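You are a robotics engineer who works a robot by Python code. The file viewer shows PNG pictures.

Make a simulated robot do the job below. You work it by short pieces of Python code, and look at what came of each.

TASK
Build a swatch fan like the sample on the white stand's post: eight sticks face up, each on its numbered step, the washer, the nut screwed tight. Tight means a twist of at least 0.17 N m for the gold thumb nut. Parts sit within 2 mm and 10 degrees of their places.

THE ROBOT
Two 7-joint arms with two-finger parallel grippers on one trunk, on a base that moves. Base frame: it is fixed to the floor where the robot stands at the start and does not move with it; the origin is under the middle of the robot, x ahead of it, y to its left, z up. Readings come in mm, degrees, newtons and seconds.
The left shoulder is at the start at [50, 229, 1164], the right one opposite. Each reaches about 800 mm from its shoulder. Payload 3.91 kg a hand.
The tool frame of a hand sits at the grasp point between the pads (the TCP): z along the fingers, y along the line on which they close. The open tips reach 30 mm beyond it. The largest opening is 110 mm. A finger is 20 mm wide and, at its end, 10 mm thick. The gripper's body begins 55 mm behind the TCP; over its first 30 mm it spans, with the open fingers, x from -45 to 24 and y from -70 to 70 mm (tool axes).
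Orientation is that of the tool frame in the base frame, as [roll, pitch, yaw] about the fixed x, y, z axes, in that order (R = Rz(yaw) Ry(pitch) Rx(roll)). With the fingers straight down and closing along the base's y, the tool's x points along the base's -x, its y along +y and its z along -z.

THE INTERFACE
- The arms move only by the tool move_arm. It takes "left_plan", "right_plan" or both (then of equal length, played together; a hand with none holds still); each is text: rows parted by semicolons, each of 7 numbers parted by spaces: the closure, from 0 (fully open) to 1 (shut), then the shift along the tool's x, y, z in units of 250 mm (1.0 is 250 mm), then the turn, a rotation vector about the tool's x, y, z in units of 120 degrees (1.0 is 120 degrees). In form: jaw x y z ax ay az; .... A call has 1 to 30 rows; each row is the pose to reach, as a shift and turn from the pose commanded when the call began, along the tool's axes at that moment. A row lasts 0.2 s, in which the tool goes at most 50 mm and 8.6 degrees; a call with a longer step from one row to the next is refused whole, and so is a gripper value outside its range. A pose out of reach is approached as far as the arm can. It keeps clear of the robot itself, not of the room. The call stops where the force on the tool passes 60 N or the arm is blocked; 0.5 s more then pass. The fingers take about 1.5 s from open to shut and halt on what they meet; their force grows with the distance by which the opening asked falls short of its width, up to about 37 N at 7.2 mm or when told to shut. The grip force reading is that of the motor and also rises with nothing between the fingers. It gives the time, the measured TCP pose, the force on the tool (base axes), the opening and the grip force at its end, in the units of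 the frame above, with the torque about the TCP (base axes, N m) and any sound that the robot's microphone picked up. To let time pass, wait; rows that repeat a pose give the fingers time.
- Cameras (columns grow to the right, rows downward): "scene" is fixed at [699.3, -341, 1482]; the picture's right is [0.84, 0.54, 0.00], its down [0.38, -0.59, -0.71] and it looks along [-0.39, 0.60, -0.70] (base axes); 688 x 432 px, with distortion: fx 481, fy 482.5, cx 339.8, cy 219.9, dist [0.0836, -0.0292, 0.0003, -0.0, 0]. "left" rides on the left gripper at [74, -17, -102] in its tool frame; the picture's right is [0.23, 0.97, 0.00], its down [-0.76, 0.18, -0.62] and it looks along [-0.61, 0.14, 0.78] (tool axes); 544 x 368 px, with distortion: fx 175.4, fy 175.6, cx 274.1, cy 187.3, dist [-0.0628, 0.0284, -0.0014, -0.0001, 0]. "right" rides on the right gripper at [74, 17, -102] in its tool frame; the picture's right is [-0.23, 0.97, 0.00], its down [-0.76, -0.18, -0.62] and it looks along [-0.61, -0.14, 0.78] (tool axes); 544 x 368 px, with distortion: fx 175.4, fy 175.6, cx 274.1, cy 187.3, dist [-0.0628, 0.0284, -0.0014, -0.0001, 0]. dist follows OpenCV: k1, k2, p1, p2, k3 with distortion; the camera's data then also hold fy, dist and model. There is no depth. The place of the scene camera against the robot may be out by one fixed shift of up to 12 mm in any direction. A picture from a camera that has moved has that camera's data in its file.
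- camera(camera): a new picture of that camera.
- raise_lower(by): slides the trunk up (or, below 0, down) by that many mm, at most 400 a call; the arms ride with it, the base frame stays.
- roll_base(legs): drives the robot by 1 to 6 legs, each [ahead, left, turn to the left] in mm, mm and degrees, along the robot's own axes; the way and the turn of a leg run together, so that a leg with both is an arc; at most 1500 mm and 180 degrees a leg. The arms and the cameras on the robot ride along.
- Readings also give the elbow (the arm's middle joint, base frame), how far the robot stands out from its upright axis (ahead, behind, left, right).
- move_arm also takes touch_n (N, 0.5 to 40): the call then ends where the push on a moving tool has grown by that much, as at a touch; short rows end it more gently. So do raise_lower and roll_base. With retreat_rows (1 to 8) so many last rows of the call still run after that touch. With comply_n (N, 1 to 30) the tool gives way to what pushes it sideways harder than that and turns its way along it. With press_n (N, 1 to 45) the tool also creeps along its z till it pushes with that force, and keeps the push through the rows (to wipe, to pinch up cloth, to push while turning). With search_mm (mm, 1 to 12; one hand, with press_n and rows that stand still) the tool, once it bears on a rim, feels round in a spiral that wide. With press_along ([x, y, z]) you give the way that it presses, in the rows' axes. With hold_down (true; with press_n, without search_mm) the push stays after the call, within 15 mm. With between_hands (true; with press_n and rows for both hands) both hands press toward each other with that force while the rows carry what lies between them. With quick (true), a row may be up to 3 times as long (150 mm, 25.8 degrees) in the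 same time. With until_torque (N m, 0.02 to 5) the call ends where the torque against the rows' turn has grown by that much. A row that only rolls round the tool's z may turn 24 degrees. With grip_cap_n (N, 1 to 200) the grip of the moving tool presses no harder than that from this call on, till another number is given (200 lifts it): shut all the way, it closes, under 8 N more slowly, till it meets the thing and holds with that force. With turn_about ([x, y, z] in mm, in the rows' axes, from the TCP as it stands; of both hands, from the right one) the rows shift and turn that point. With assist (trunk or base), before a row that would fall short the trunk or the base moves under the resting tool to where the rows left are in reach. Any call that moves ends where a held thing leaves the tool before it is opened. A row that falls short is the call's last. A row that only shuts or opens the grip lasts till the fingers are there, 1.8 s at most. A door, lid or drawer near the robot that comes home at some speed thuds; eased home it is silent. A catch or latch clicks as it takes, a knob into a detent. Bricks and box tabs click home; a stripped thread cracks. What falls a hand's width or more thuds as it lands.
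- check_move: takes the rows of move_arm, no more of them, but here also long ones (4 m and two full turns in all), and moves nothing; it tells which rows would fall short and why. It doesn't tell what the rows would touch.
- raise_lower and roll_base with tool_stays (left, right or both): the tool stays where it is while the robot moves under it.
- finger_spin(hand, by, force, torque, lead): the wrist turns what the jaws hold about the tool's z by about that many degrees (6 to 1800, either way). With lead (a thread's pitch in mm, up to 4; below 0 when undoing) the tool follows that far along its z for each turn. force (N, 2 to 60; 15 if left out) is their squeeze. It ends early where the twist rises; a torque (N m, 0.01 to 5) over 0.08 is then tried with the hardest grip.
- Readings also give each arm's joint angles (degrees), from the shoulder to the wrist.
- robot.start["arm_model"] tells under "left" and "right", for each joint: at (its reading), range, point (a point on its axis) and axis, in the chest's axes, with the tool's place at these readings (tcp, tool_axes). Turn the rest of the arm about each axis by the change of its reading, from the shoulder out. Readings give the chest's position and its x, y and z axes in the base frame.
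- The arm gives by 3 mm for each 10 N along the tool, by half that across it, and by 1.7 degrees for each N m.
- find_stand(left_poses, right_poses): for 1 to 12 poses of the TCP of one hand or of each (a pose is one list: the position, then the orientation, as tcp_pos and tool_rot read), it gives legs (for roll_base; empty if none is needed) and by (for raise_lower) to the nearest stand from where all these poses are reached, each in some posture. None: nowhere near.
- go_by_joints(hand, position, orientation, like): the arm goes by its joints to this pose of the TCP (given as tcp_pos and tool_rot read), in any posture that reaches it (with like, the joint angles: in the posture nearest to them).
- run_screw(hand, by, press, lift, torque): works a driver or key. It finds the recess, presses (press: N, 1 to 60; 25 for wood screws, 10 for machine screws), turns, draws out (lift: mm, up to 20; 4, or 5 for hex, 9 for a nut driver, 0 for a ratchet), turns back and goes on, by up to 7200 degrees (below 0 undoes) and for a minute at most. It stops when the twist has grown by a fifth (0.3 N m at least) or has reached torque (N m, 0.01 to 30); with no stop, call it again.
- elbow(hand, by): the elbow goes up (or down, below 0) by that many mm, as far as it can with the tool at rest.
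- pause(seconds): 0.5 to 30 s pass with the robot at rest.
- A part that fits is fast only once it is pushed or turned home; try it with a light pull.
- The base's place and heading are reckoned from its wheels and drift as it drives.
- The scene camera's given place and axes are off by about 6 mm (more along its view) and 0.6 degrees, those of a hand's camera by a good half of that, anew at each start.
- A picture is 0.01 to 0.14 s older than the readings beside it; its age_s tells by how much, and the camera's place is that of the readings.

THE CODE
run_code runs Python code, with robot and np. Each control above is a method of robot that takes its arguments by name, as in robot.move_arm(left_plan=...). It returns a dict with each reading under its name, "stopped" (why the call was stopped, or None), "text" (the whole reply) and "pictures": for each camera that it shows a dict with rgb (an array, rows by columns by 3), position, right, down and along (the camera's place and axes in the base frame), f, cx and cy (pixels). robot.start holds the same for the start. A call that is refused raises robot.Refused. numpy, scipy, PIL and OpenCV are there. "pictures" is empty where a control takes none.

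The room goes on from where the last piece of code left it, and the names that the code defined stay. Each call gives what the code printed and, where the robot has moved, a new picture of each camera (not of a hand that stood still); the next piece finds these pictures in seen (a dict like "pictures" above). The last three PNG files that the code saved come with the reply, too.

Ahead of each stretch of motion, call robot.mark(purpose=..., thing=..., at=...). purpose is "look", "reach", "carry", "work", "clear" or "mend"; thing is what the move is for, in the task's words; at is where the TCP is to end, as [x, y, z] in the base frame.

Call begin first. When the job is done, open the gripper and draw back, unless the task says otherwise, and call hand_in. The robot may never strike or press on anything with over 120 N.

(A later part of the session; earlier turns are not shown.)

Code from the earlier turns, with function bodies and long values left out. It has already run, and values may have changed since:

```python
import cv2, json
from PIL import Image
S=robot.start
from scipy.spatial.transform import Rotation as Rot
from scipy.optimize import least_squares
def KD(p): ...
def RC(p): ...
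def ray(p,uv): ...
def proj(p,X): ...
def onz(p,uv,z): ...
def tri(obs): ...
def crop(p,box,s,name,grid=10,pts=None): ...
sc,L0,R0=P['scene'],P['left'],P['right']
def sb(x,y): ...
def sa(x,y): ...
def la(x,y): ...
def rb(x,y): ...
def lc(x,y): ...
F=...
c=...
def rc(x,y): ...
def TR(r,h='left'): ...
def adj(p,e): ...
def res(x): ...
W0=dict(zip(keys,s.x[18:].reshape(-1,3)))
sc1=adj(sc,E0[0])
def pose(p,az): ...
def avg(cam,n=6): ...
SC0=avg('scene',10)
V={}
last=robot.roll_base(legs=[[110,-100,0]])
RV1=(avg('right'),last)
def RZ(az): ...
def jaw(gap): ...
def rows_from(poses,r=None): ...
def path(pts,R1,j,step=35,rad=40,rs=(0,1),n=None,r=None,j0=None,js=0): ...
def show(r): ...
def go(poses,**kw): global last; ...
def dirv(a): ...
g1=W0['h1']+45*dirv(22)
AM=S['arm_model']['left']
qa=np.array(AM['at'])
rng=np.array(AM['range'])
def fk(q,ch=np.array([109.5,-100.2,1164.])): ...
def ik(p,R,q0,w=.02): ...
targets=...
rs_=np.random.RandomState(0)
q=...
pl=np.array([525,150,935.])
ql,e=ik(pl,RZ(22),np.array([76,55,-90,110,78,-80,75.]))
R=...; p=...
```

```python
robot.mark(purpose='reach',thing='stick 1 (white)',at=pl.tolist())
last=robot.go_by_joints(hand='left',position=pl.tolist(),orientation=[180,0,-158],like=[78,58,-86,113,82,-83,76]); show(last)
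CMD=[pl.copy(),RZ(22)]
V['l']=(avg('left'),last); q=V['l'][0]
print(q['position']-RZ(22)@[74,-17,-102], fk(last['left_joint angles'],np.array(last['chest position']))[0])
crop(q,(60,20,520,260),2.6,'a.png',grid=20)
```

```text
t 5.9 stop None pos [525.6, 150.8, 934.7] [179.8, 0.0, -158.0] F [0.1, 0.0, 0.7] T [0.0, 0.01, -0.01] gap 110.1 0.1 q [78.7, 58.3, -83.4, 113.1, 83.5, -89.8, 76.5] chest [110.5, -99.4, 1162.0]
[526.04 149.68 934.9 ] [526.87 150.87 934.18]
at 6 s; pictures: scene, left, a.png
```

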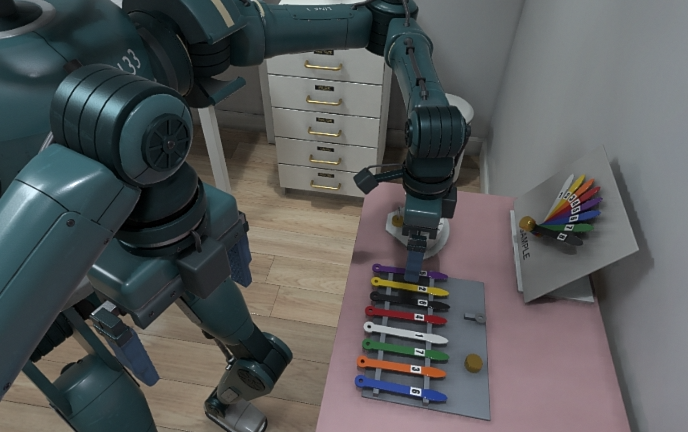

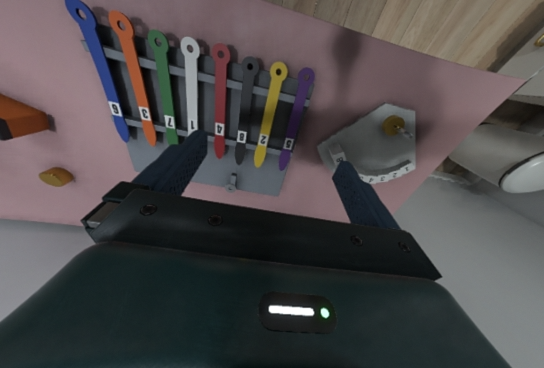

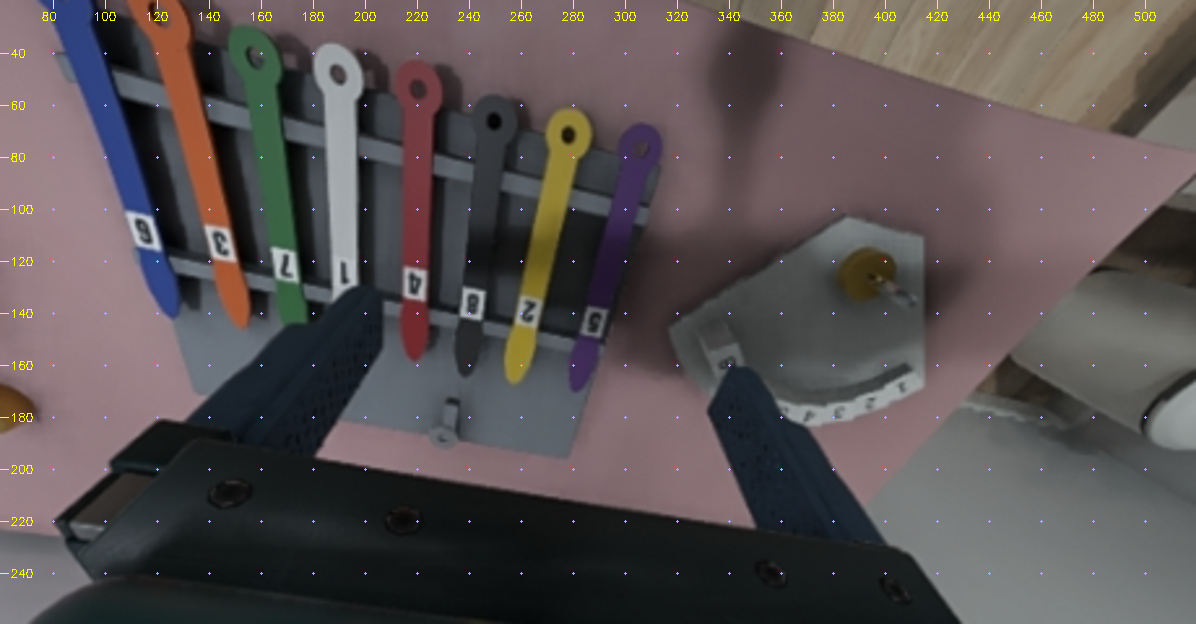

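```python
Rm=RC({'right':[0.2239,0.9746,0],'down':[-0.7615,0.1749,-0.6242],'along':[-0.6083,0.1398,0.7813]}); tm=np.array([74,-17,-102.])
EM=np.zeros(6)
def camat(p,R,img=None,e=None):
    q=dict(img or L0); q['position']=np.array(p)+R@tm; q['right'],q['down'],q['along']=(R@Rm).T
    return adj(q,EM if e is None else e)
def ortho(c,o,az,ur,vr,s,z=None):
    """columns: along dirv(az); rows: to the right of it (top view)"""
    u=np.arange(ur[0],ur[1],1/s); v=np.arange(vr[1],vr[0],-1/s); U,Vv=np.meshgrid(u,v)
    X=np.array(o,float)+U[...,None]*dirv(az)+Vv[...,None]*dirv(az+90)
    uv=fproj(c,X.reshape(-1,3)).reshape(U.shape+(2,)).astype(np.float32)
    return cv2.remap(c.get('f32',c['rgb'].astype(np.float32)),uv[...,0],uv[...,1],cv2.INTER_CUBIC),U,Vv
def fproj(p,X):
    Xc=(np.atleast_2d(X)-p['position'])@RC(p); x=Xc[:,0]/Xc[:,2]; y=Xc[:,1]/Xc[:,2]; k1,k2,p1,p2,k3=p['dist']; r2=x*x+y*y; d=1+k1*r2+k2*r2*r2
    return np.c_[p['f']*(x*d+2*p1*x*y+p2*(r2+2*x*x))+p['cx'],p['fy']*(y*d+p1*(r2+2*y*y)+2*p2*x*y)+p['cy']]
def oshow(c,o,az,ur,vr,s,name,g=10,gain=1.3):
    im,U,Vv=ortho(c,o,az,ur,vr,s); im=np.ascontiguousarray(np.clip(im*gain,0,255).astype(np.uint8))
    for u in range(int(np.ceil(ur[0]/g))*g,int(ur[1]),g):
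        X=int(round((u-ur[0])*s)); cv2.putText(im,str(u),(X-10,12),0,.35,(255,255,0),1)
        for v in range(int(np.ceil(vr[0]/g))*g,int(vr[1]),g):
            Y=int(round((vr[1]-v)*s)); cv2.circle(im,(X,Y),1,(0,255,255),-1); cv2.putText(im,str(v),(0,Y+4),0,.35,(255,255,0),1)
    if name: Image.fromarray(im).save(name)
    return im
cl=camat(pl,RZ(22),V['l'][0])
oshow(cl,[0,0,817],22,(460,670),(-265,-5),4.5,'a.png')
crop(cl,(305,90,430,195),9,'b.png',pts=fproj(cl,np.array([W0[k] for k in F])))
```

```text
at 6 s; pictures: a.png, b.png
```

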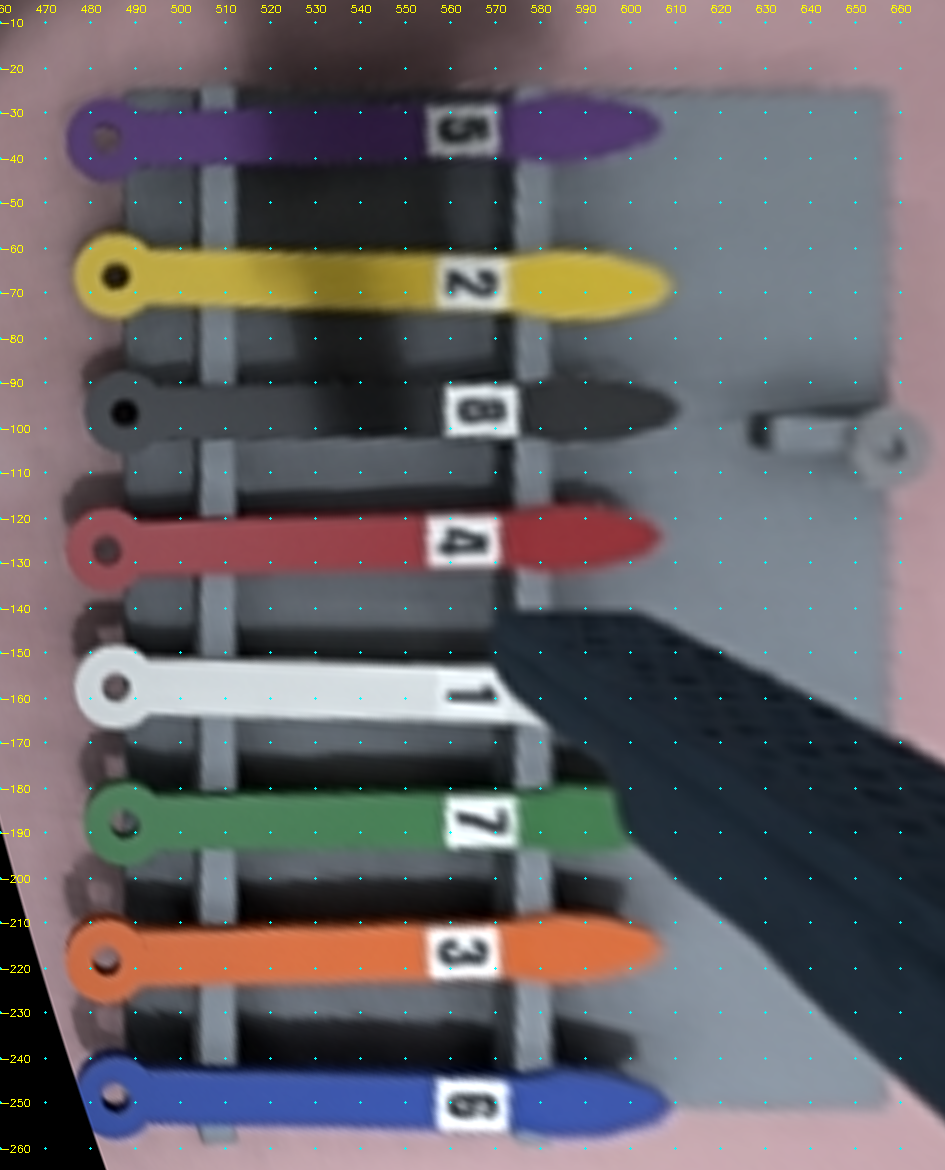

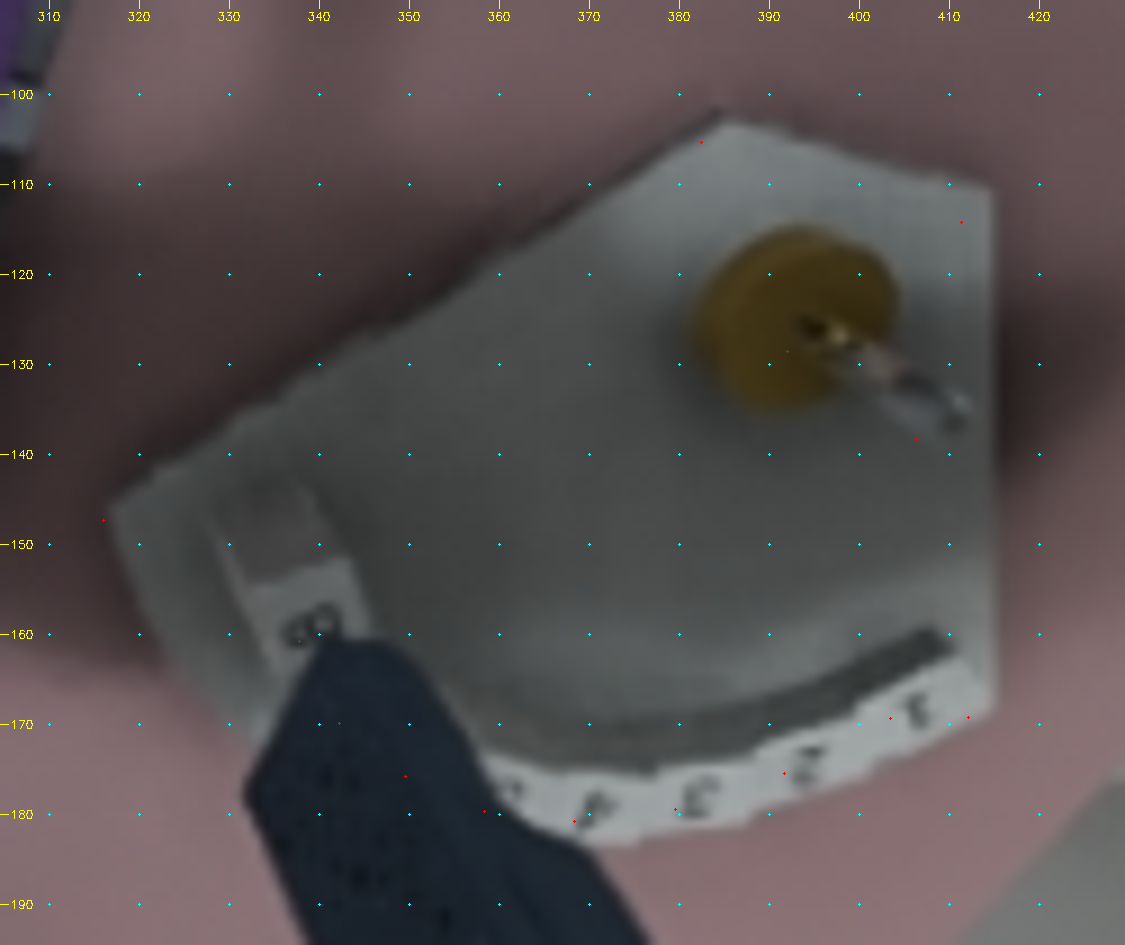

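```python
def cmdr(): return {'left_tcp_pos':CMD[0],'left_tool_rot':Rot.from_matrix(CMD[1]).as_euler('xyz',degrees=True)}
LOG=[]
def mv(poses,**kw):
    global last
    last=robot.move_arm(left_plan=rows_from(poses,cmdr()),**kw)
    CMD[0]=np.array(poses[-1][1],float); CMD[1]=poses[-1][2]
    show(last); p,R=TR(last); pc=last['pictures']['left']['position']-R@tm
    print('   meas-cmd',p-CMD[0],'cam',pc-CMD[0],'rot',np.degrees(Rot.from_matrix(R@CMD[1].T).as_rotvec()))
    LOG.append((CMD[0].copy(),CMD[1].copy(),last)); return last
def pth(pts,az,gap,**kw): return path(pts,RZ(az),jaw(gap),r=cmdr(),**kw)
def snap(name,n=6):
    q=avg('left',n); V[name]=(q,last,CMD[0].copy(),CMD[1].copy()); return camat(CMD[0],CMD[1],q)
V['l']=(V['l'][0],V['l'][1],pl.copy(),RZ(22))
def nt(n,t,z): return n*dirv(22)+t*dirv(112)+[0,0,z]
h1=nt(485.5,-155.7,820); g1=h1+48*dirv(21)
robot.mark(purpose='reach',thing='stick 1 (white)',at=[g1[0],g1[1],870])
mv(pth([[g1[0],g1[1],895],[g1[0],g1[1],870]],21,22,step=20))
c=snap('h1')
crop(c,(150,20,400,220),4.5,'a.png')
oshow(c,[0,0,820],22,(460,670),(-265,-5),4.5,'b.png')
```

```text
t 8.1 stop None pos [552.0, 54.4, 871.1] [179.9, -0.3, -158.8] F [0.3, 1.0, -0.1] T [-0.01, -0.01, 0.01] gap 22.0 0.0 q [72.6, 39.6, -86.4, 102.1, 75.5, -85.6, 83.9] chest [110.4, -99.5, 1162.1]
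   left joints allow a turn about the tool's z of [250.0, -90.0]
Traceback (most recent call last):
  File "code11", line 18, in <module>
    mv(pth([[g1[0],g1[1],895],[g1[0],g1[1],870]],21,22,step=20))
    ~~^^^^^^^^^^^^^^^^^^^^^^^^^^^^^^^^^^^^^^^^^^^^^^^^^^^^^^^^^^
  File "code11", line 8, in mv
    show(last); p,R=TR(last); pc=last['pictures']['left']['position']-R@tm
                                 ~~~~~~~~~~~~~~~~^^^^^^^^
KeyError: 'left'
at 8 s; pictures: scene, left
```

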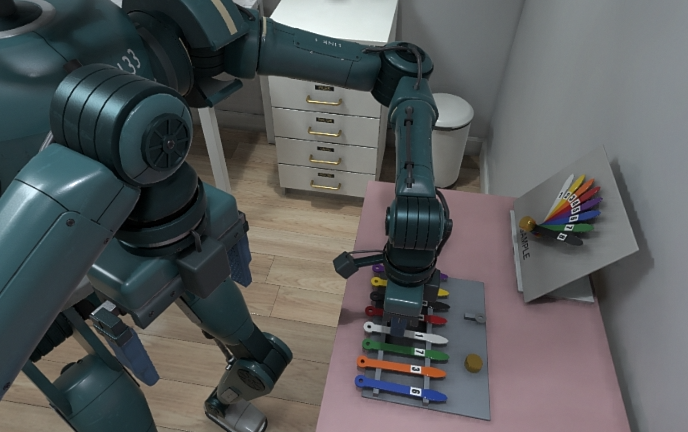

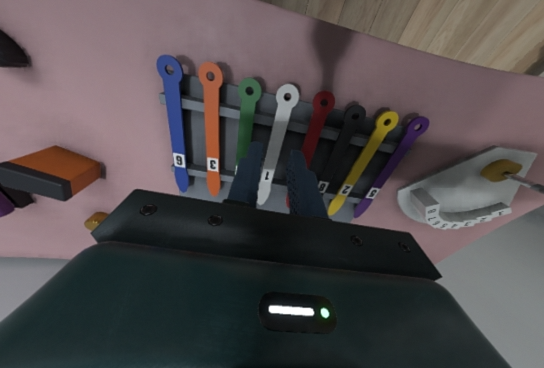

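```python
def show(r):
    print('t',r['t'],'stop',r['stopped'],'pos',r['left_tcp_pos'],r['left_tool_rot'],'F',r['left_wrist_force'],'T',r['left_torque'],'gap',r['left_finger_gap'],r['left_grip_force'])
    for k in r:
        if not k.startswith(('left','right','chest','trunk','robot x','stands')) and k not in('t','stopped','text','pictures'): print('  ',k,r[k])
def mv(poses,**kw):
    global last
    last=robot.move_arm(left_plan=rows_from(poses,cmdr()),**kw)
    CMD[0]=np.array(poses[-1][1],float); CMD[1]=poses[-1][2]
    show(last); p,R=TR(last)
    print('   meas-cmd',p-CMD[0],'rot',np.degrees(Rot.from_matrix(R@CMD[1].T).as_rotvec()))
    LOG.append((CMD[0].copy(),CMD[1].copy(),last)); return last
def snap(name,n=6):
    q=avg('left',n); V[name]=(q,last,CMD[0].copy(),CMD[1].copy())
    R=RC(q)@Rm.T; f=fk(last['left_joint angles'],np.array(last['chest position']))
    print('   cam-cmd',q['position']-CMD[1]@tm-CMD[0],np.degrees(Rot.from_matrix(R@CMD[1].T).as_rotvec()),'fk-cmd',f[0]-CMD[0],np.degrees(Rot.from_matrix(f[1]@CMD[1].T).as_rotvec()))
    return camat(CMD[0],CMD[1],q)
print(CMD[0],last['text'])
c=snap('h1')
for i in range(3):
    q=robot.camera(camera='left')['pictures']['left']; print(q['position'],q['right'].tolist())
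tips=[CMD[0]+CMD[1]@[x,y,z] for x in(-10,10) for y in(-11,11) for z in (30,20,10,0)]
crop(c,(215,120,345,225),9,'a.png',pts=fproj(c,tips))
oshow(c,[0,0,820],22,(460,670),(-265,-5),4.5,'b.png')
c2=dict(c); c2['rgb']=np.clip(255*(c['f32']/255*2.2)**.8,0,255).astype(np.uint8)
crop(c2,(215,120,345,225),9,'c.png',grid=0)
```

```text
[553.29  54.71 870.  ] t: 8.1
left_tcp_pos: [552.0, 54.4, 871.1]
left_tool_rot: [179.9, -0.3, -158.8]
left_wrist_force: [0.3, 1.0, -0.1]
left_torque: [-0.01, -0.01, 0.01]
left_finger_gap: 22.0
left_grip_force: 0.0
left_joint angles: [72.6, 39.6, -86.4, 102.1, 75.5, -85.6, 83.9]
left_elbow: [399.3, 309.8, 1087.8]
right_tcp_pos: [448.3, -196.9, 1110.9]
right_tool_rot: [179.9, 0.0, -179.9]
right_wrist_force: [-0.6, -0.1, -0.5]
right_torque: [-0.02, -0.04, 0.0]
right_finger_gap: 110.1
right_grip_force: 0.0
right_joint angles: [89.3, 29.3, -60.8, 118.3, -76.0, 115.3, -88.0]
right_elbow: [436.8, -466.4, 1170.4]
left joints allow a turn about the tool's z of: [250.0, -90.0]
trunk travel left (down, up): [-384.0, 119.0]
robot x, y, heading: [113.6, -102.3, 0.1]
stands out: [492.0, 295.0, 473.0, 434.0]
chest position: [110.4, -99.5, 1162.1]
chest axes: [[1.0, -0.0002, 0.0], [0.0002, 1.0, 0.0], [0.0, 0.0, 1.0]]
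   cam-cmd [ 0.81 -1.12 -0.2 ] [-0.05  0.27  0.51] fk-cmd [ 1.23  0.83 -0.79] [0.05 0.23 0.26]
[491.1  11.2 971.8] [-0.5657, 0.8246, 0.002]
[491.1  11.2 971.8] [-0.5657, 0.8246, 0.002]
[491.1  11.2 971.8] [-0.5657, 0.8246, 0.002]
at 8 s; pictures: a.png, b.png, c.png
```

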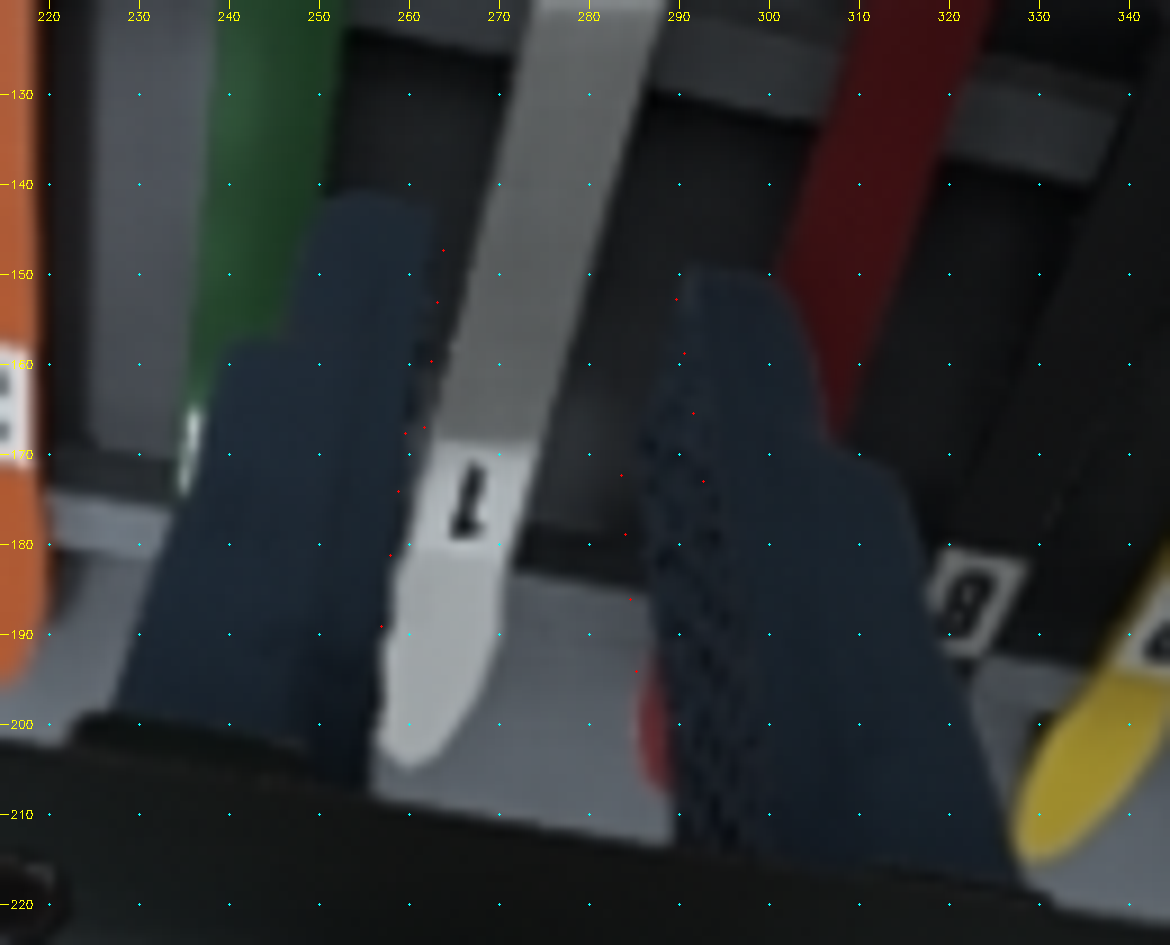

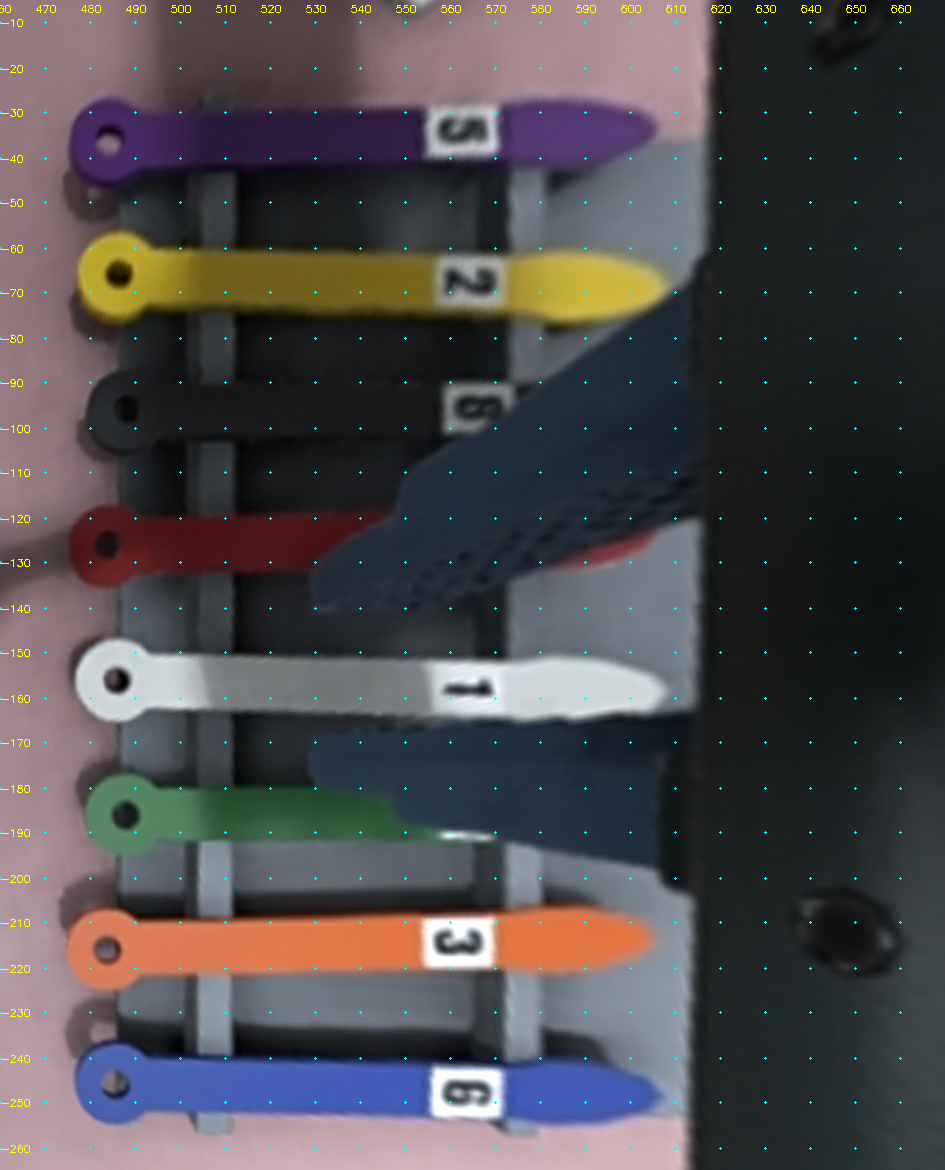

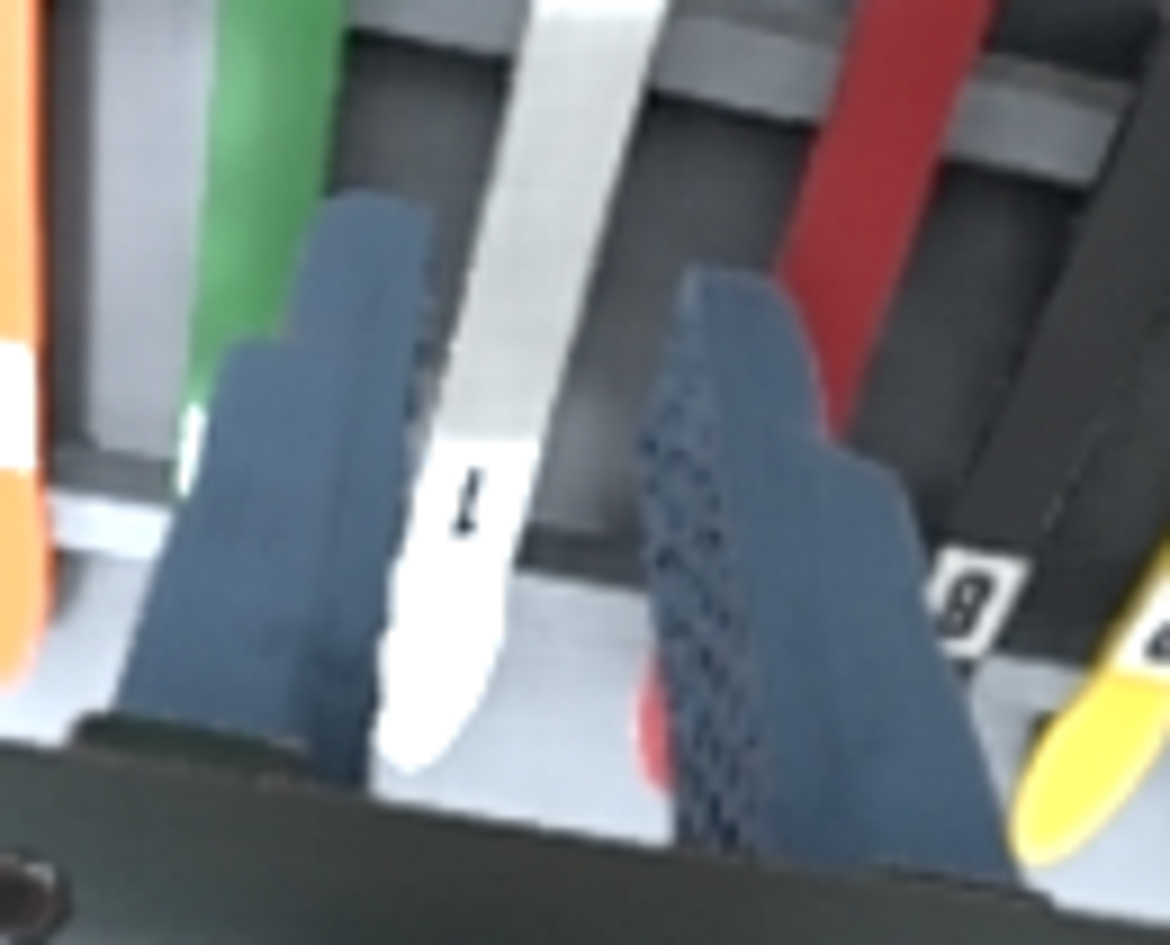

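```python
def bright(c,g=2.2): return np.clip(255*(c['f32']/255*g)**.8,0,255).astype(np.uint8)
def side(names,out):
    ims=[Image.open(n) for n in names]; W=sum(i.width for i in ims); o=Image.new('RGB',(W,max(i.height for i in ims))); x=0
    for i in ims: o.paste(i,(x,0)); x+=i.width
    o.save(out)
crop(bright(V['s'][0],1.6),(320,150,360,195),14,'t1.png',grid=5); crop(bright(V['b'][0],1.6),(320,150,360,195),14,'t2.png',grid=5)
crop(bright(V['l'][0],1.6),(182,120,222,165),14,'t3.png',grid=5); crop(bright(V['b'][0],1.6),(182,120,222,165),14,'t4.png',grid=5)
side(['t1.png','t2.png'],'a.png'); side(['t3.png','t4.png'],'b.png')
crop(bright(c,3),(240,132,315,182),14,'c.png',grid=5)
```

```text
at 8 s; pictures: a.png, b.png, c.png
```

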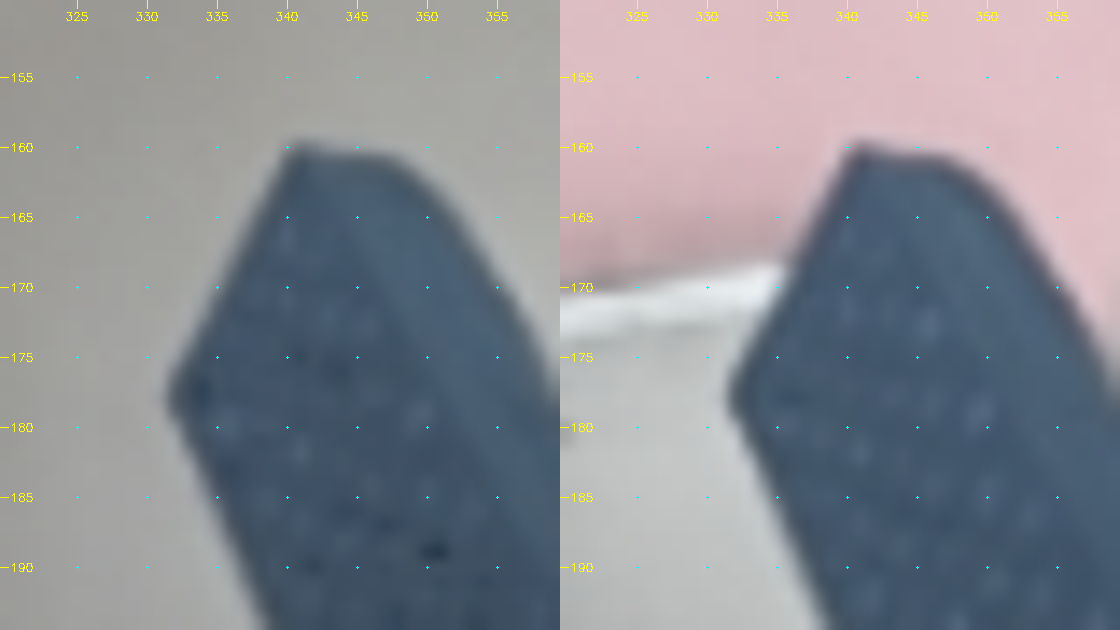

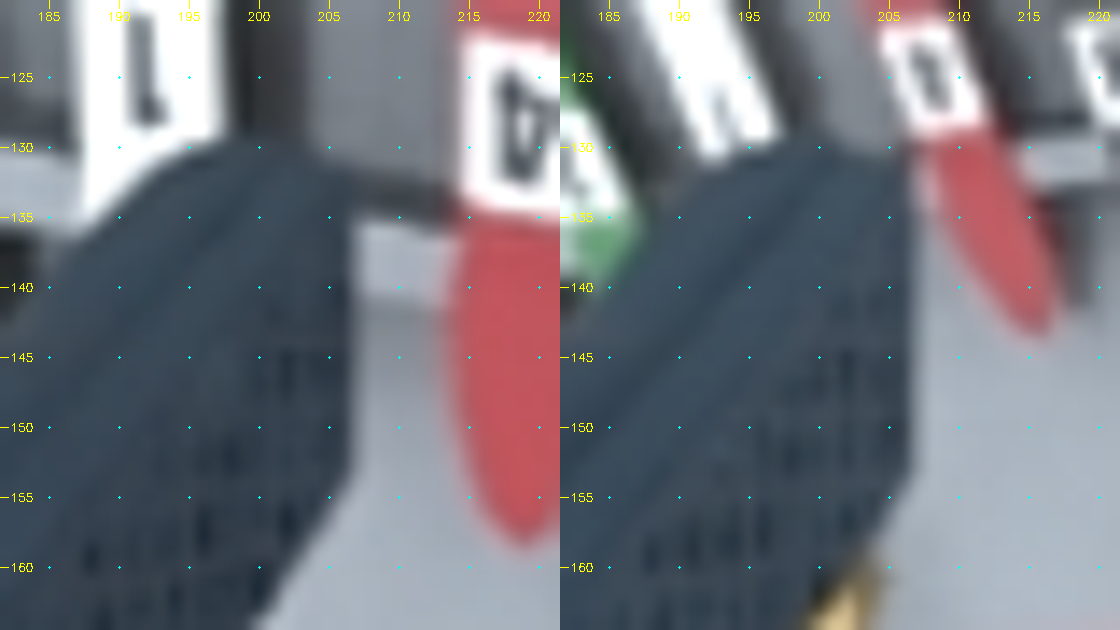

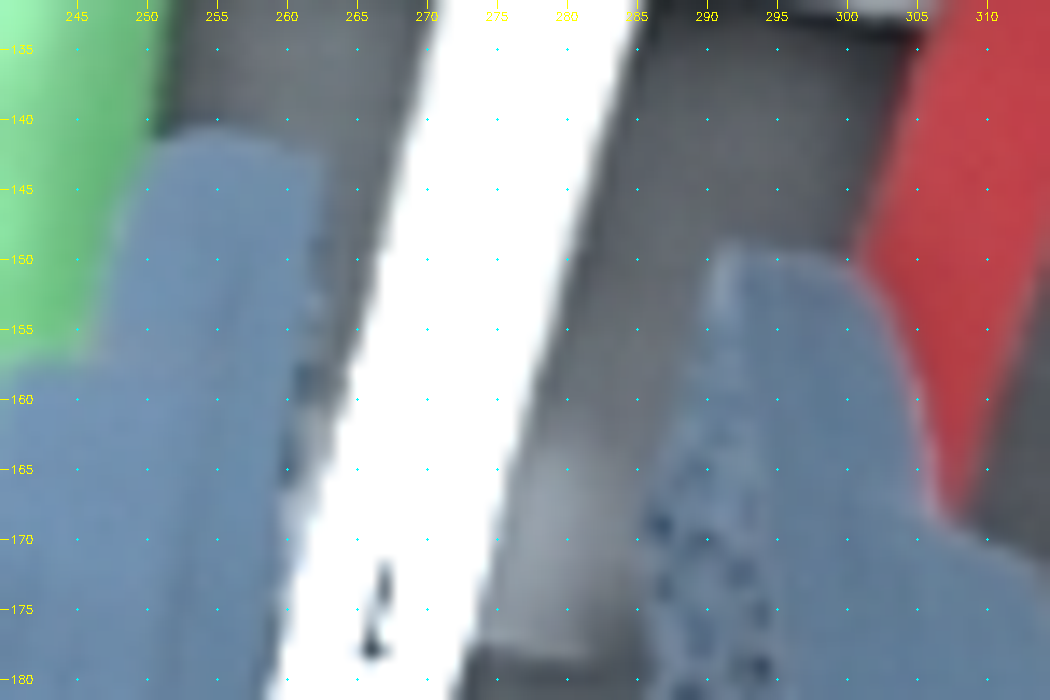

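```python
from scipy.ndimage import map_coordinates, gaussian_filter1d
SH=dict(R=9.,r=2.9,w=6.,l0=71.,l1=87.3,th=3.)
def smodel(sh):
    P_=[];N=[];K=[]
    for a in np.radians(np.arange(60,301,15)): P_.append([sh['R']*np.cos(a),sh['R']*np.sin(a),0]);N.append([np.cos(a),np.sin(a),0]);K.append(0)
    for x in np.arange(13,68,4):
        for s_ in(-1,1): P_.append([x,s_*sh['w'],0]);N.append([0,s_,0]);K.append(1)
    for a in np.radians(np.arange(0,360,30)): P_.append([sh['r']*np.cos(a),sh['r']*np.sin(a),0]);N.append([-np.cos(a),-np.sin(a),0]);K.append(2)
    for y in(-4,-2,0,2,4):
        P_.append([sh['l0'],y,0]);N.append([-1,0,0]);K.append(3);P_.append([sh['l1'],y,0]);N.append([1,0,0]);K.append(3)
    return np.array(P_,float),np.array(N,float),np.array(K)
def sworld(c,h,R,sh):
    P_,N,K=smodel(sh); X=P_@R.T+h; Nw=N@R.T
    vis=(((c['position']-X)*Nw).sum(1)>0)&(K<3)
    return X-np.outer(vis*sh['th'],R[:,2]),Nw,K,vis
def findedges(c,X,Nw,up=np.array([0,0,1.]),w=2.5):
    uv=fproj(c,X); T=np.cross(up,Nw); t=fproj(c,X+.2*T)-uv; t/=np.linalg.norm(t,axis=1)[:,None]; n=np.c_[t[:,1],-t[:,0]]
    n*=np.sign(((fproj(c,X+.2*Nw)-uv)*n).sum(1))[:,None]
    s_=np.arange(-w-1,w+1.01,.1); G=(uv[:,None]+n[:,None]*s_[None,:,None]).astype(np.float32)
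    im=c.get('f32',c['rgb'].astype(np.float32))
    pr=np.stack([map_coordinates(im[...,k],[G[...,1],G[...,0]],order=3,mode='nearest') for k in range(3)],-1)
    g=np.linalg.norm(gaussian_filter1d(pr,4,axis=1,order=1),axis=2)*10; gi=g[:,10:-10]; i=gi.argmax(1)
    ok=(i>0)&(i<gi.shape[1]-1)&(uv[:,0]>4)&(uv[:,1]>4)&(uv[:,0]<im.shape[1]-5)
    return uv+n*s_[10:-10][i][:,None],n,gi.max(1)*ok
def handmask(gap):
    c0=camat(np.zeros(3),np.eye(3)); m=np.zeros((368,544),np.uint8)
    for s_ in(-1,1):
        for z0,z1,t in((32,-5,12),(12,-55,18)):
            pts=np.array([[x,s_*(gap/2+y),z] for x in(-10,14) for y in(0,t) for z in(z0,z1)])
            cv2.fillConvexPoly(m,cv2.convexHull(fproj(c0,pts).round().astype(np.int32)),1)
    cv2.fillPoly(m,[np.array([[80,222],[135,188],[410,229],[544,368],[0,368]],np.int32)],1)
    return cv2.dilate(m,np.ones((5,5),np.uint8))
def Rz(a): return Rot.from_euler('z',a,degrees=True).as_matrix()
ST={5:[483.5,-35.8,23.3],2:[485.6,-65.8,21],8:[487.7,-95.8,22.4],4:[483.5,-125.8,23.4],1:[485.6,-155.8,20.9],7:[487.7,-185.8,22.3],3:[483.5,-215.8,23.4],6:[485.6,-245.8,20.9]}
ST={k:np.r_[nt(v[0],v[1],0)[:2],v[2]] for k,v in ST.items()}; ZS=820.
V['b']=(V['b'][0],V['b'][1],np.array([488.,220.5,1083.6]),RZ(0.05))
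views=['b','l','h1']; gaps={'b':110,'l':110,'h1':22}; DV={v:np.zeros(6) for v in views}
def vcam(v,d,e): q,_,p,R=V[v]; return camat(p+d[:3],Rot.from_rotvec(np.radians(d[3:])).as_matrix()@R,q,e)
FC=[(110,1,1,(340.2,159.3)),(110,1,-1,(331.2,177.8)),(110,-1,1,(207,130.6)),(110,-1,-1,(206.8,153.3)),(22,1,1,(290.7,148.6)),(22,1,-1,(285.2,169.3)),(22,-1,1,(262.8,142.5))]
ks=list(ST)
def unpack(x):
    e=x[:6]; dv={v:x[6+6*i:12+6*i] for i,v in enumerate(views)}; o=6+6*len(views)
    st={k:x[o+3*i:o+3*i+3] for i,k in enumerate(ks)}; o+=24
    sh=dict(zip(['R','r','w','l0','l1','th'],x[o+1:o+7])); return e,dv,st,x[o],sh,x[o+7:]
x=np.r_[EM,np.zeros(6*len(views)),np.concatenate([ST[k] for k in ks]),ZS,list(SH.values()),0,10]
for it in range(3):
    e,dv,st,zs,sh,fp=unpack(x); O=[]
    for v in views:
        cc=vcam(v,dv[v],e); m=handmask(gaps[v])
        for k in ks:
            X,Nw,K,vis=sworld(cc,np.r_[st[k][:2],zs],Rz(st[k][2]),sh); uv,n,g=findedges(cc,X,Nw,w=2.5 if it==0 else 1.5)
            ii=np.clip(uv.round().astype(int),0,[543,367]); ok=(g>10)&(m[ii[:,1],ii[:,0]]==0)
            if v=='b': ok&=K!=2
            if k==1: ok&=K!=3
            O.append((v,k,ok,uv,n))
    def res(x):
        e,dv,st,zs,sh,fp=unpack(x); cs={v:vcam(v,dv[v],e) for v in views}; r=[]
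        for v,k,ok,uv,n in O:
            X,_,_,vis=sworld(cs[v],np.r_[st[k][:2],zs],Rz(st[k][2]),sh); d=(((fproj(cs[v],X)-uv)*n).sum(1)/np.where(vis,.6,.3))[ok]
            r.append(np.sign(d)*np.sqrt(np.log1p(d*d)))
        c0=camat(np.zeros(3),np.eye(3),e=e)
        for g_,sy,sx,uv in FC: r.append((fproj(c0,np.array([sx*fp[1],sy*(g_/2+fp[0]),30]))[0]-uv)/.3)
        r.append(e/[2.5,2.5,3,.3,.3,.3]); r.append((fp-[0,10])/[1,.5])
        for v in views: r.append(dv[v]/[.4,.4,.4,.15,.15,.15])
        return np.concatenate(r)
    s=least_squares(res,x,max_nfev=15); x=s.x
e,dv,st,zs,sh,fp=unpack(x); sd=np.sqrt(np.diag(np.linalg.inv(s.jac.T@s.jac)))
print(s.cost,len(s.fun)); print('mount',e,sd[:6],camat(np.zeros(3),np.eye(3),e=e)['position']); print(dv); print(st,zs,unpack(sd)[3],sh,fp)
print([round(float(np.r_[st[k][:2],0]@dirv(112)),2) for k in ks]); print(s.fun[-40:-26]*.3)
```

```text
179.3528336692738 1321
mount [-0.25  3.03  3.3   0.02  0.   -0.06] [0.32 0.36 0.63 0.13 0.12 0.1 ] [  69.63  -16.25 -101.31]
{'b': array([-0.1 ,  0.09,  0.12,  0.  , -0.04, -0.08]), 'l': array([ 0.29, -0.25, -0.29,  0.07, -0.01, -0.04]), 'h1': array([-0.19,  0.16,  0.17, -0.07,  0.06,  0.14])}
{5: array([466.01, 149.22,  23.21]), 2: array([478.98, 122.41,  20.75]), 8: array([492.03,  95.42,  22.38]), 4: array([499.56,  66.23,  23.64]), 1: array([512.49,  39.34,  20.99]), 7: array([525.56,  12.46,  22.59]), 3: array([533.06, -16.64,  23.61]), 6: array([545.95, -43.41,  21.15])} 820.3772048193842 0.760386448256381 {'R': np.float64(9.010927323353362), 'r': np.float64(2.987509083344671), 'w': np.float64(5.956492072207417), 'l0': np.float64(69.79327473401217), 'l1': np.float64(85.41919339657683), 'th': np.float64(0.023347335395389177)} [0.78 9.97]
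[-36.22, -65.93, -95.84, -125.73, -155.51, -185.32, -215.12, -244.77]
[ 0.21  0.14 -0.43  0.11 -0.18  0.18  0.09  0.18  0.53 -0.01 -0.34 -0.56
  0.06 -0.01]
at 8 s; pictures: none, as the robot has not moved
```

```python
EM=e.copy(); ST={k:v.copy() for k,v in st.items()}; ZS=zs; SH=dict(R=9.,r=3.,w=5.96,l0=69.8,l1=85.4,th=0.)
def gpos(k,z): return np.r_[ST[k][:2],z]+48*dirv(ST[k][2])
g=gpos(1,845.5)
robot.mark(purpose='reach',thing='stick 1 (white)',at=g.tolist())
rows=pth([g+[0,0,12],g],21,22,step=10)+[(1.0,g,RZ(21))]
mv(rows,grip_cap_n=15)
c=snap('g1')
def fitstick(c,h,R,gap=12,free=(0,1,2,5),w0=3,label=True,gmin=6,ret=False):
    x=np.zeros(6); m=handmask(gap); free=list(free); h=np.array(h,float)
    def ps(x): return h+x[:3],R@Rot.from_rotvec(np.radians(x[3:])).as_matrix()
    for w in(w0,1.8,1.2):
        X,Nw,K,vis=sworld(c,*ps(x),SH); uv,n,g=findedges(c,X,Nw,w=w)
        ii=np.clip(uv.round().astype(int),0,[543,367]); ok=(g>gmin)&(m[ii[:,1],ii[:,0]]==0)
        if not label: ok&=K!=3
        def f(y):
            z=x.copy(); z[free]=y; X,_,_,_=sworld(c,*ps(z),SH); return (((fproj(c,X)-uv)*n).sum(1)/np.where(vis,.6,.3))[ok]
        s=least_squares(f,x[free],loss='cauchy'); x[free]=s.x
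    hh,RR=ps(x); az=np.degrees(np.arctan2(RR[1,0],RR[0,0]))
    print('   stick',hh,'az %.2f'%az,'tilt',x[3:5],'n',ok.sum(),'med',np.median(np.abs(s.fun)).round(2),'in tool',CMD[1].T@(hh-CMD[0]))
    return (hh,az,uv[ok]) if ret else (hh,az)
for k in(7,4,1): hh,az,uv=fitstick(c,np.r_[ST[k][:2],ZS],Rz(ST[k][2]),ret=True,label=False)
crop(bright(c,1.4),(225,65,355,215),7,'a.png',pts=uv)
```

```text
t 10.2 stop None pos [558.6, 56.6, 845.5] [179.9, -0.3, -158.8] F [0.1, 0.1, 0.0] T [0.02, -0.01, -0.02] gap 11.3 14.8
   meas-cmd [1.3  0.07 0.  ] rot [-0.01  0.32  0.2 ]
   cam-cmd [ 2.89 -1.74  1.  ] [0.   0.31 0.41] fk-cmd [ 2.38 -0.18 -0.34] [-0.08  0.19  0.13]
   stick [524.4   12.52 820.67] az 22.35 tilt [0. 0.] n 49 med 0.32 in tool [ 46.49 -29.3   24.83]
   stick [498.65  66.21 820.14] az 23.44 tilt [0. 0.] n 45 med 0.59 in tool [51.29 30.05 25.36]
   stick [511.62  39.   820.55] az 20.84 tilt [0. 0.] n 39 med 0.21 in tool [48.93  0.01 24.95]
at 10 s; pictures: scene, left, a.png
```

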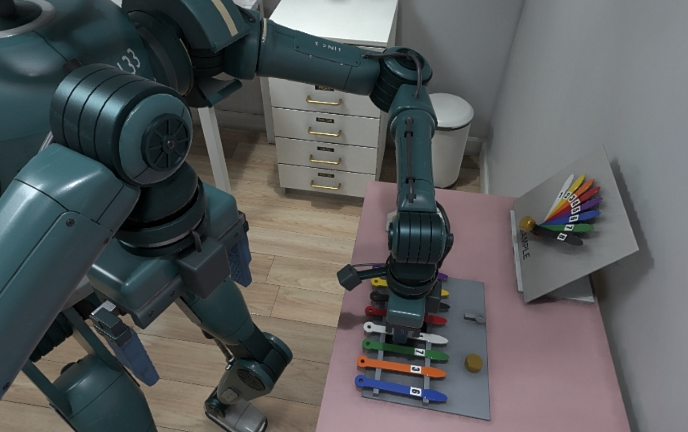

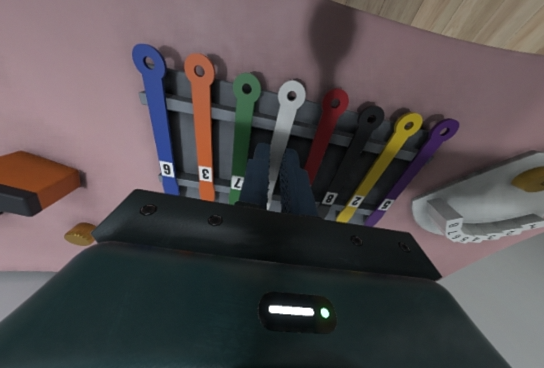

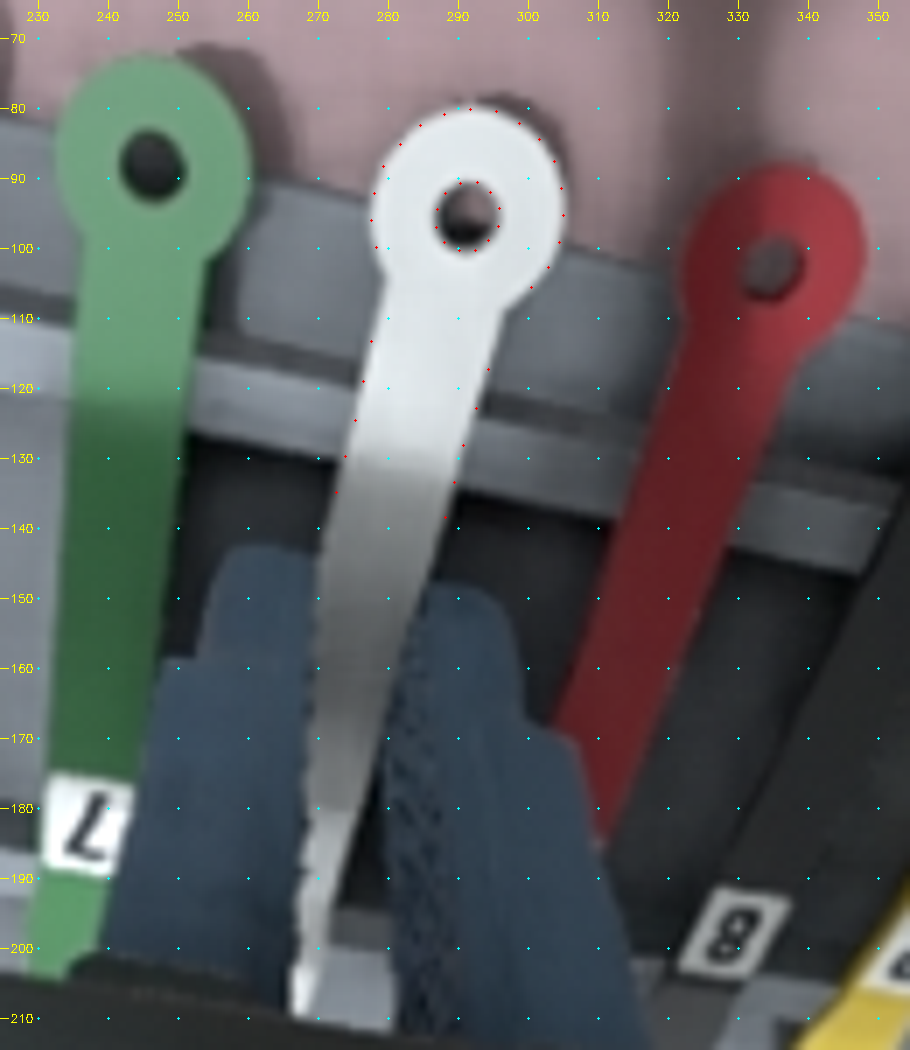

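```python
DV.update(dv); HT=CMD[1].T@(hh-CMD[0])
cl=vcam('l',DV['l'],EM); ch=vcam('h1',DV['h1'],EM); cb=vcam('b',DV['b'],EM)
crop(bright(ch,1.6),(390,135,544,235),7,'a.png')
oshow(cl,[440,280,815.5],22,(-35,35),(-35,35),6,'t1.png',gain=2);oshow(ch,[440,280,815.5],22,(-35,35),(-35,35),6,'t2.png',gain=1.6);oshow(cb,[440,280,815.5],22,(-35,35),(-35,35),6,'t3.png',gain=2)
side(['t1.png','t2.png','t3.png'],'b.png')
crop(bright(SC0,1.2),(385,200,415,232),28,'c.png',grid=5)
```

```text
at 10 s; pictures: t3.png, b.png, c.png
```

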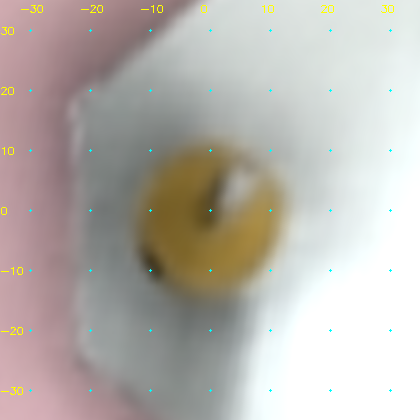

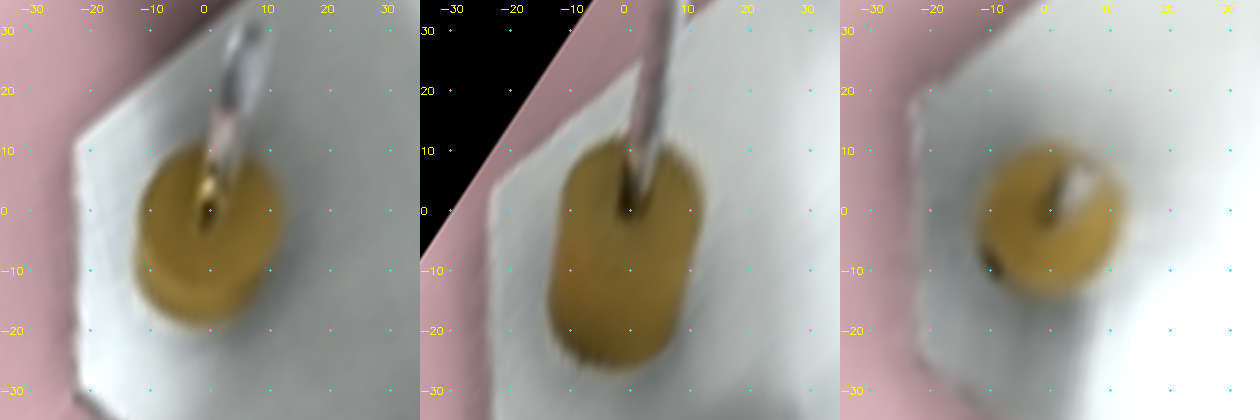

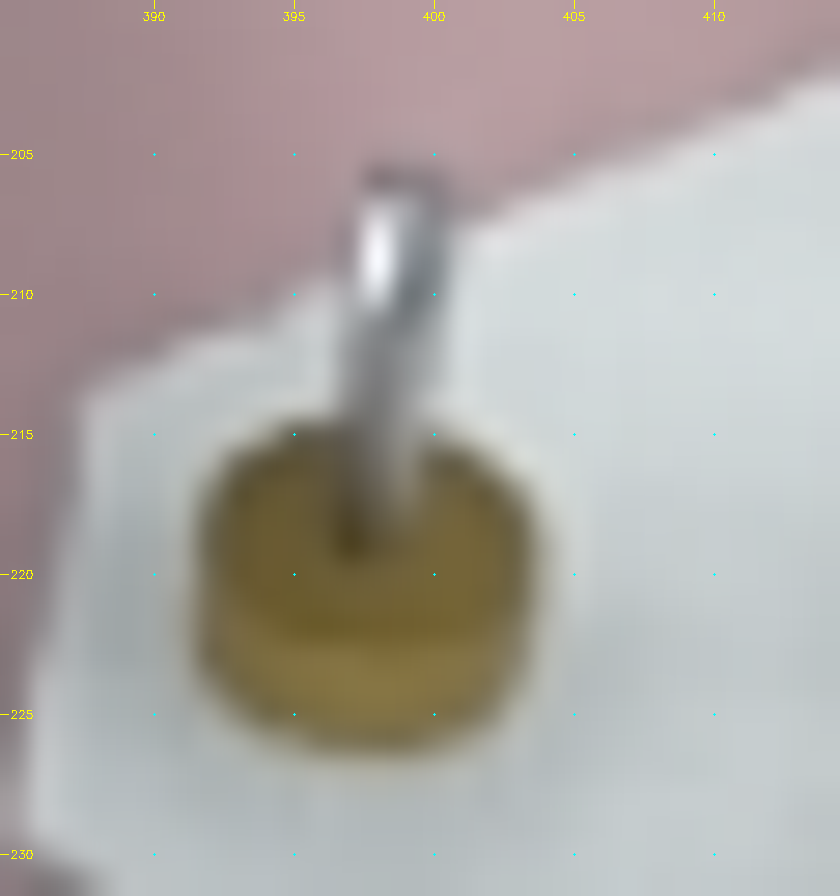

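```python
POST=np.array([440.4,279.3,815.5])
def tcp_for(hole,az,ht=None): return np.array(hole,float)-RZ(az)@(HT if ht is None else ht)
t=tcp_for([POST[0]+27,POST[1]-8,866],71)
robot.mark(purpose='carry',thing='stick 1 (white)',at=tcp_for(POST+[0,0,3],71).tolist())
mv(pth([CMD[0]+[0,0,50],t],71,0,step=28,rad=25,rs=(.15,1)))
c=snap('p1')
hh,az=fitstick(c,CMD[0]+CMD[1]@HT,Rz(71),label=False)
crop(bright(c,1.3),(150,40,380,220),5,'a.png')
crop(bright(c,1.5),(240,60,320,125),14,'b.png',grid=5)
```

```text
t 13.9 stop None pos [483.7, 318.2, 890.9] [-179.8, -0.1, -109.0] F [0.3, -0.3, -0.2] T [0.01, 0.0, 0.02] gap 11.3 14.4
   meas-cmd [ 0.36  0.64 -0.05] rot [-0.16 -0.16  0.  ]
   cam-cmd [-0.12 -0.26  0.55] [-0.17 -0.15  0.2 ] fk-cmd [-0.1   0.27 -1.91] [-0.12 -0.12 -0.02]
   stick [467.3  271.48 865.47] az 70.25 tilt [0. 0.] n 39 med 0.33 in tool [48.79  0.16 25.48]
at 14 s; pictures: scene, left, a.png, b.png
```

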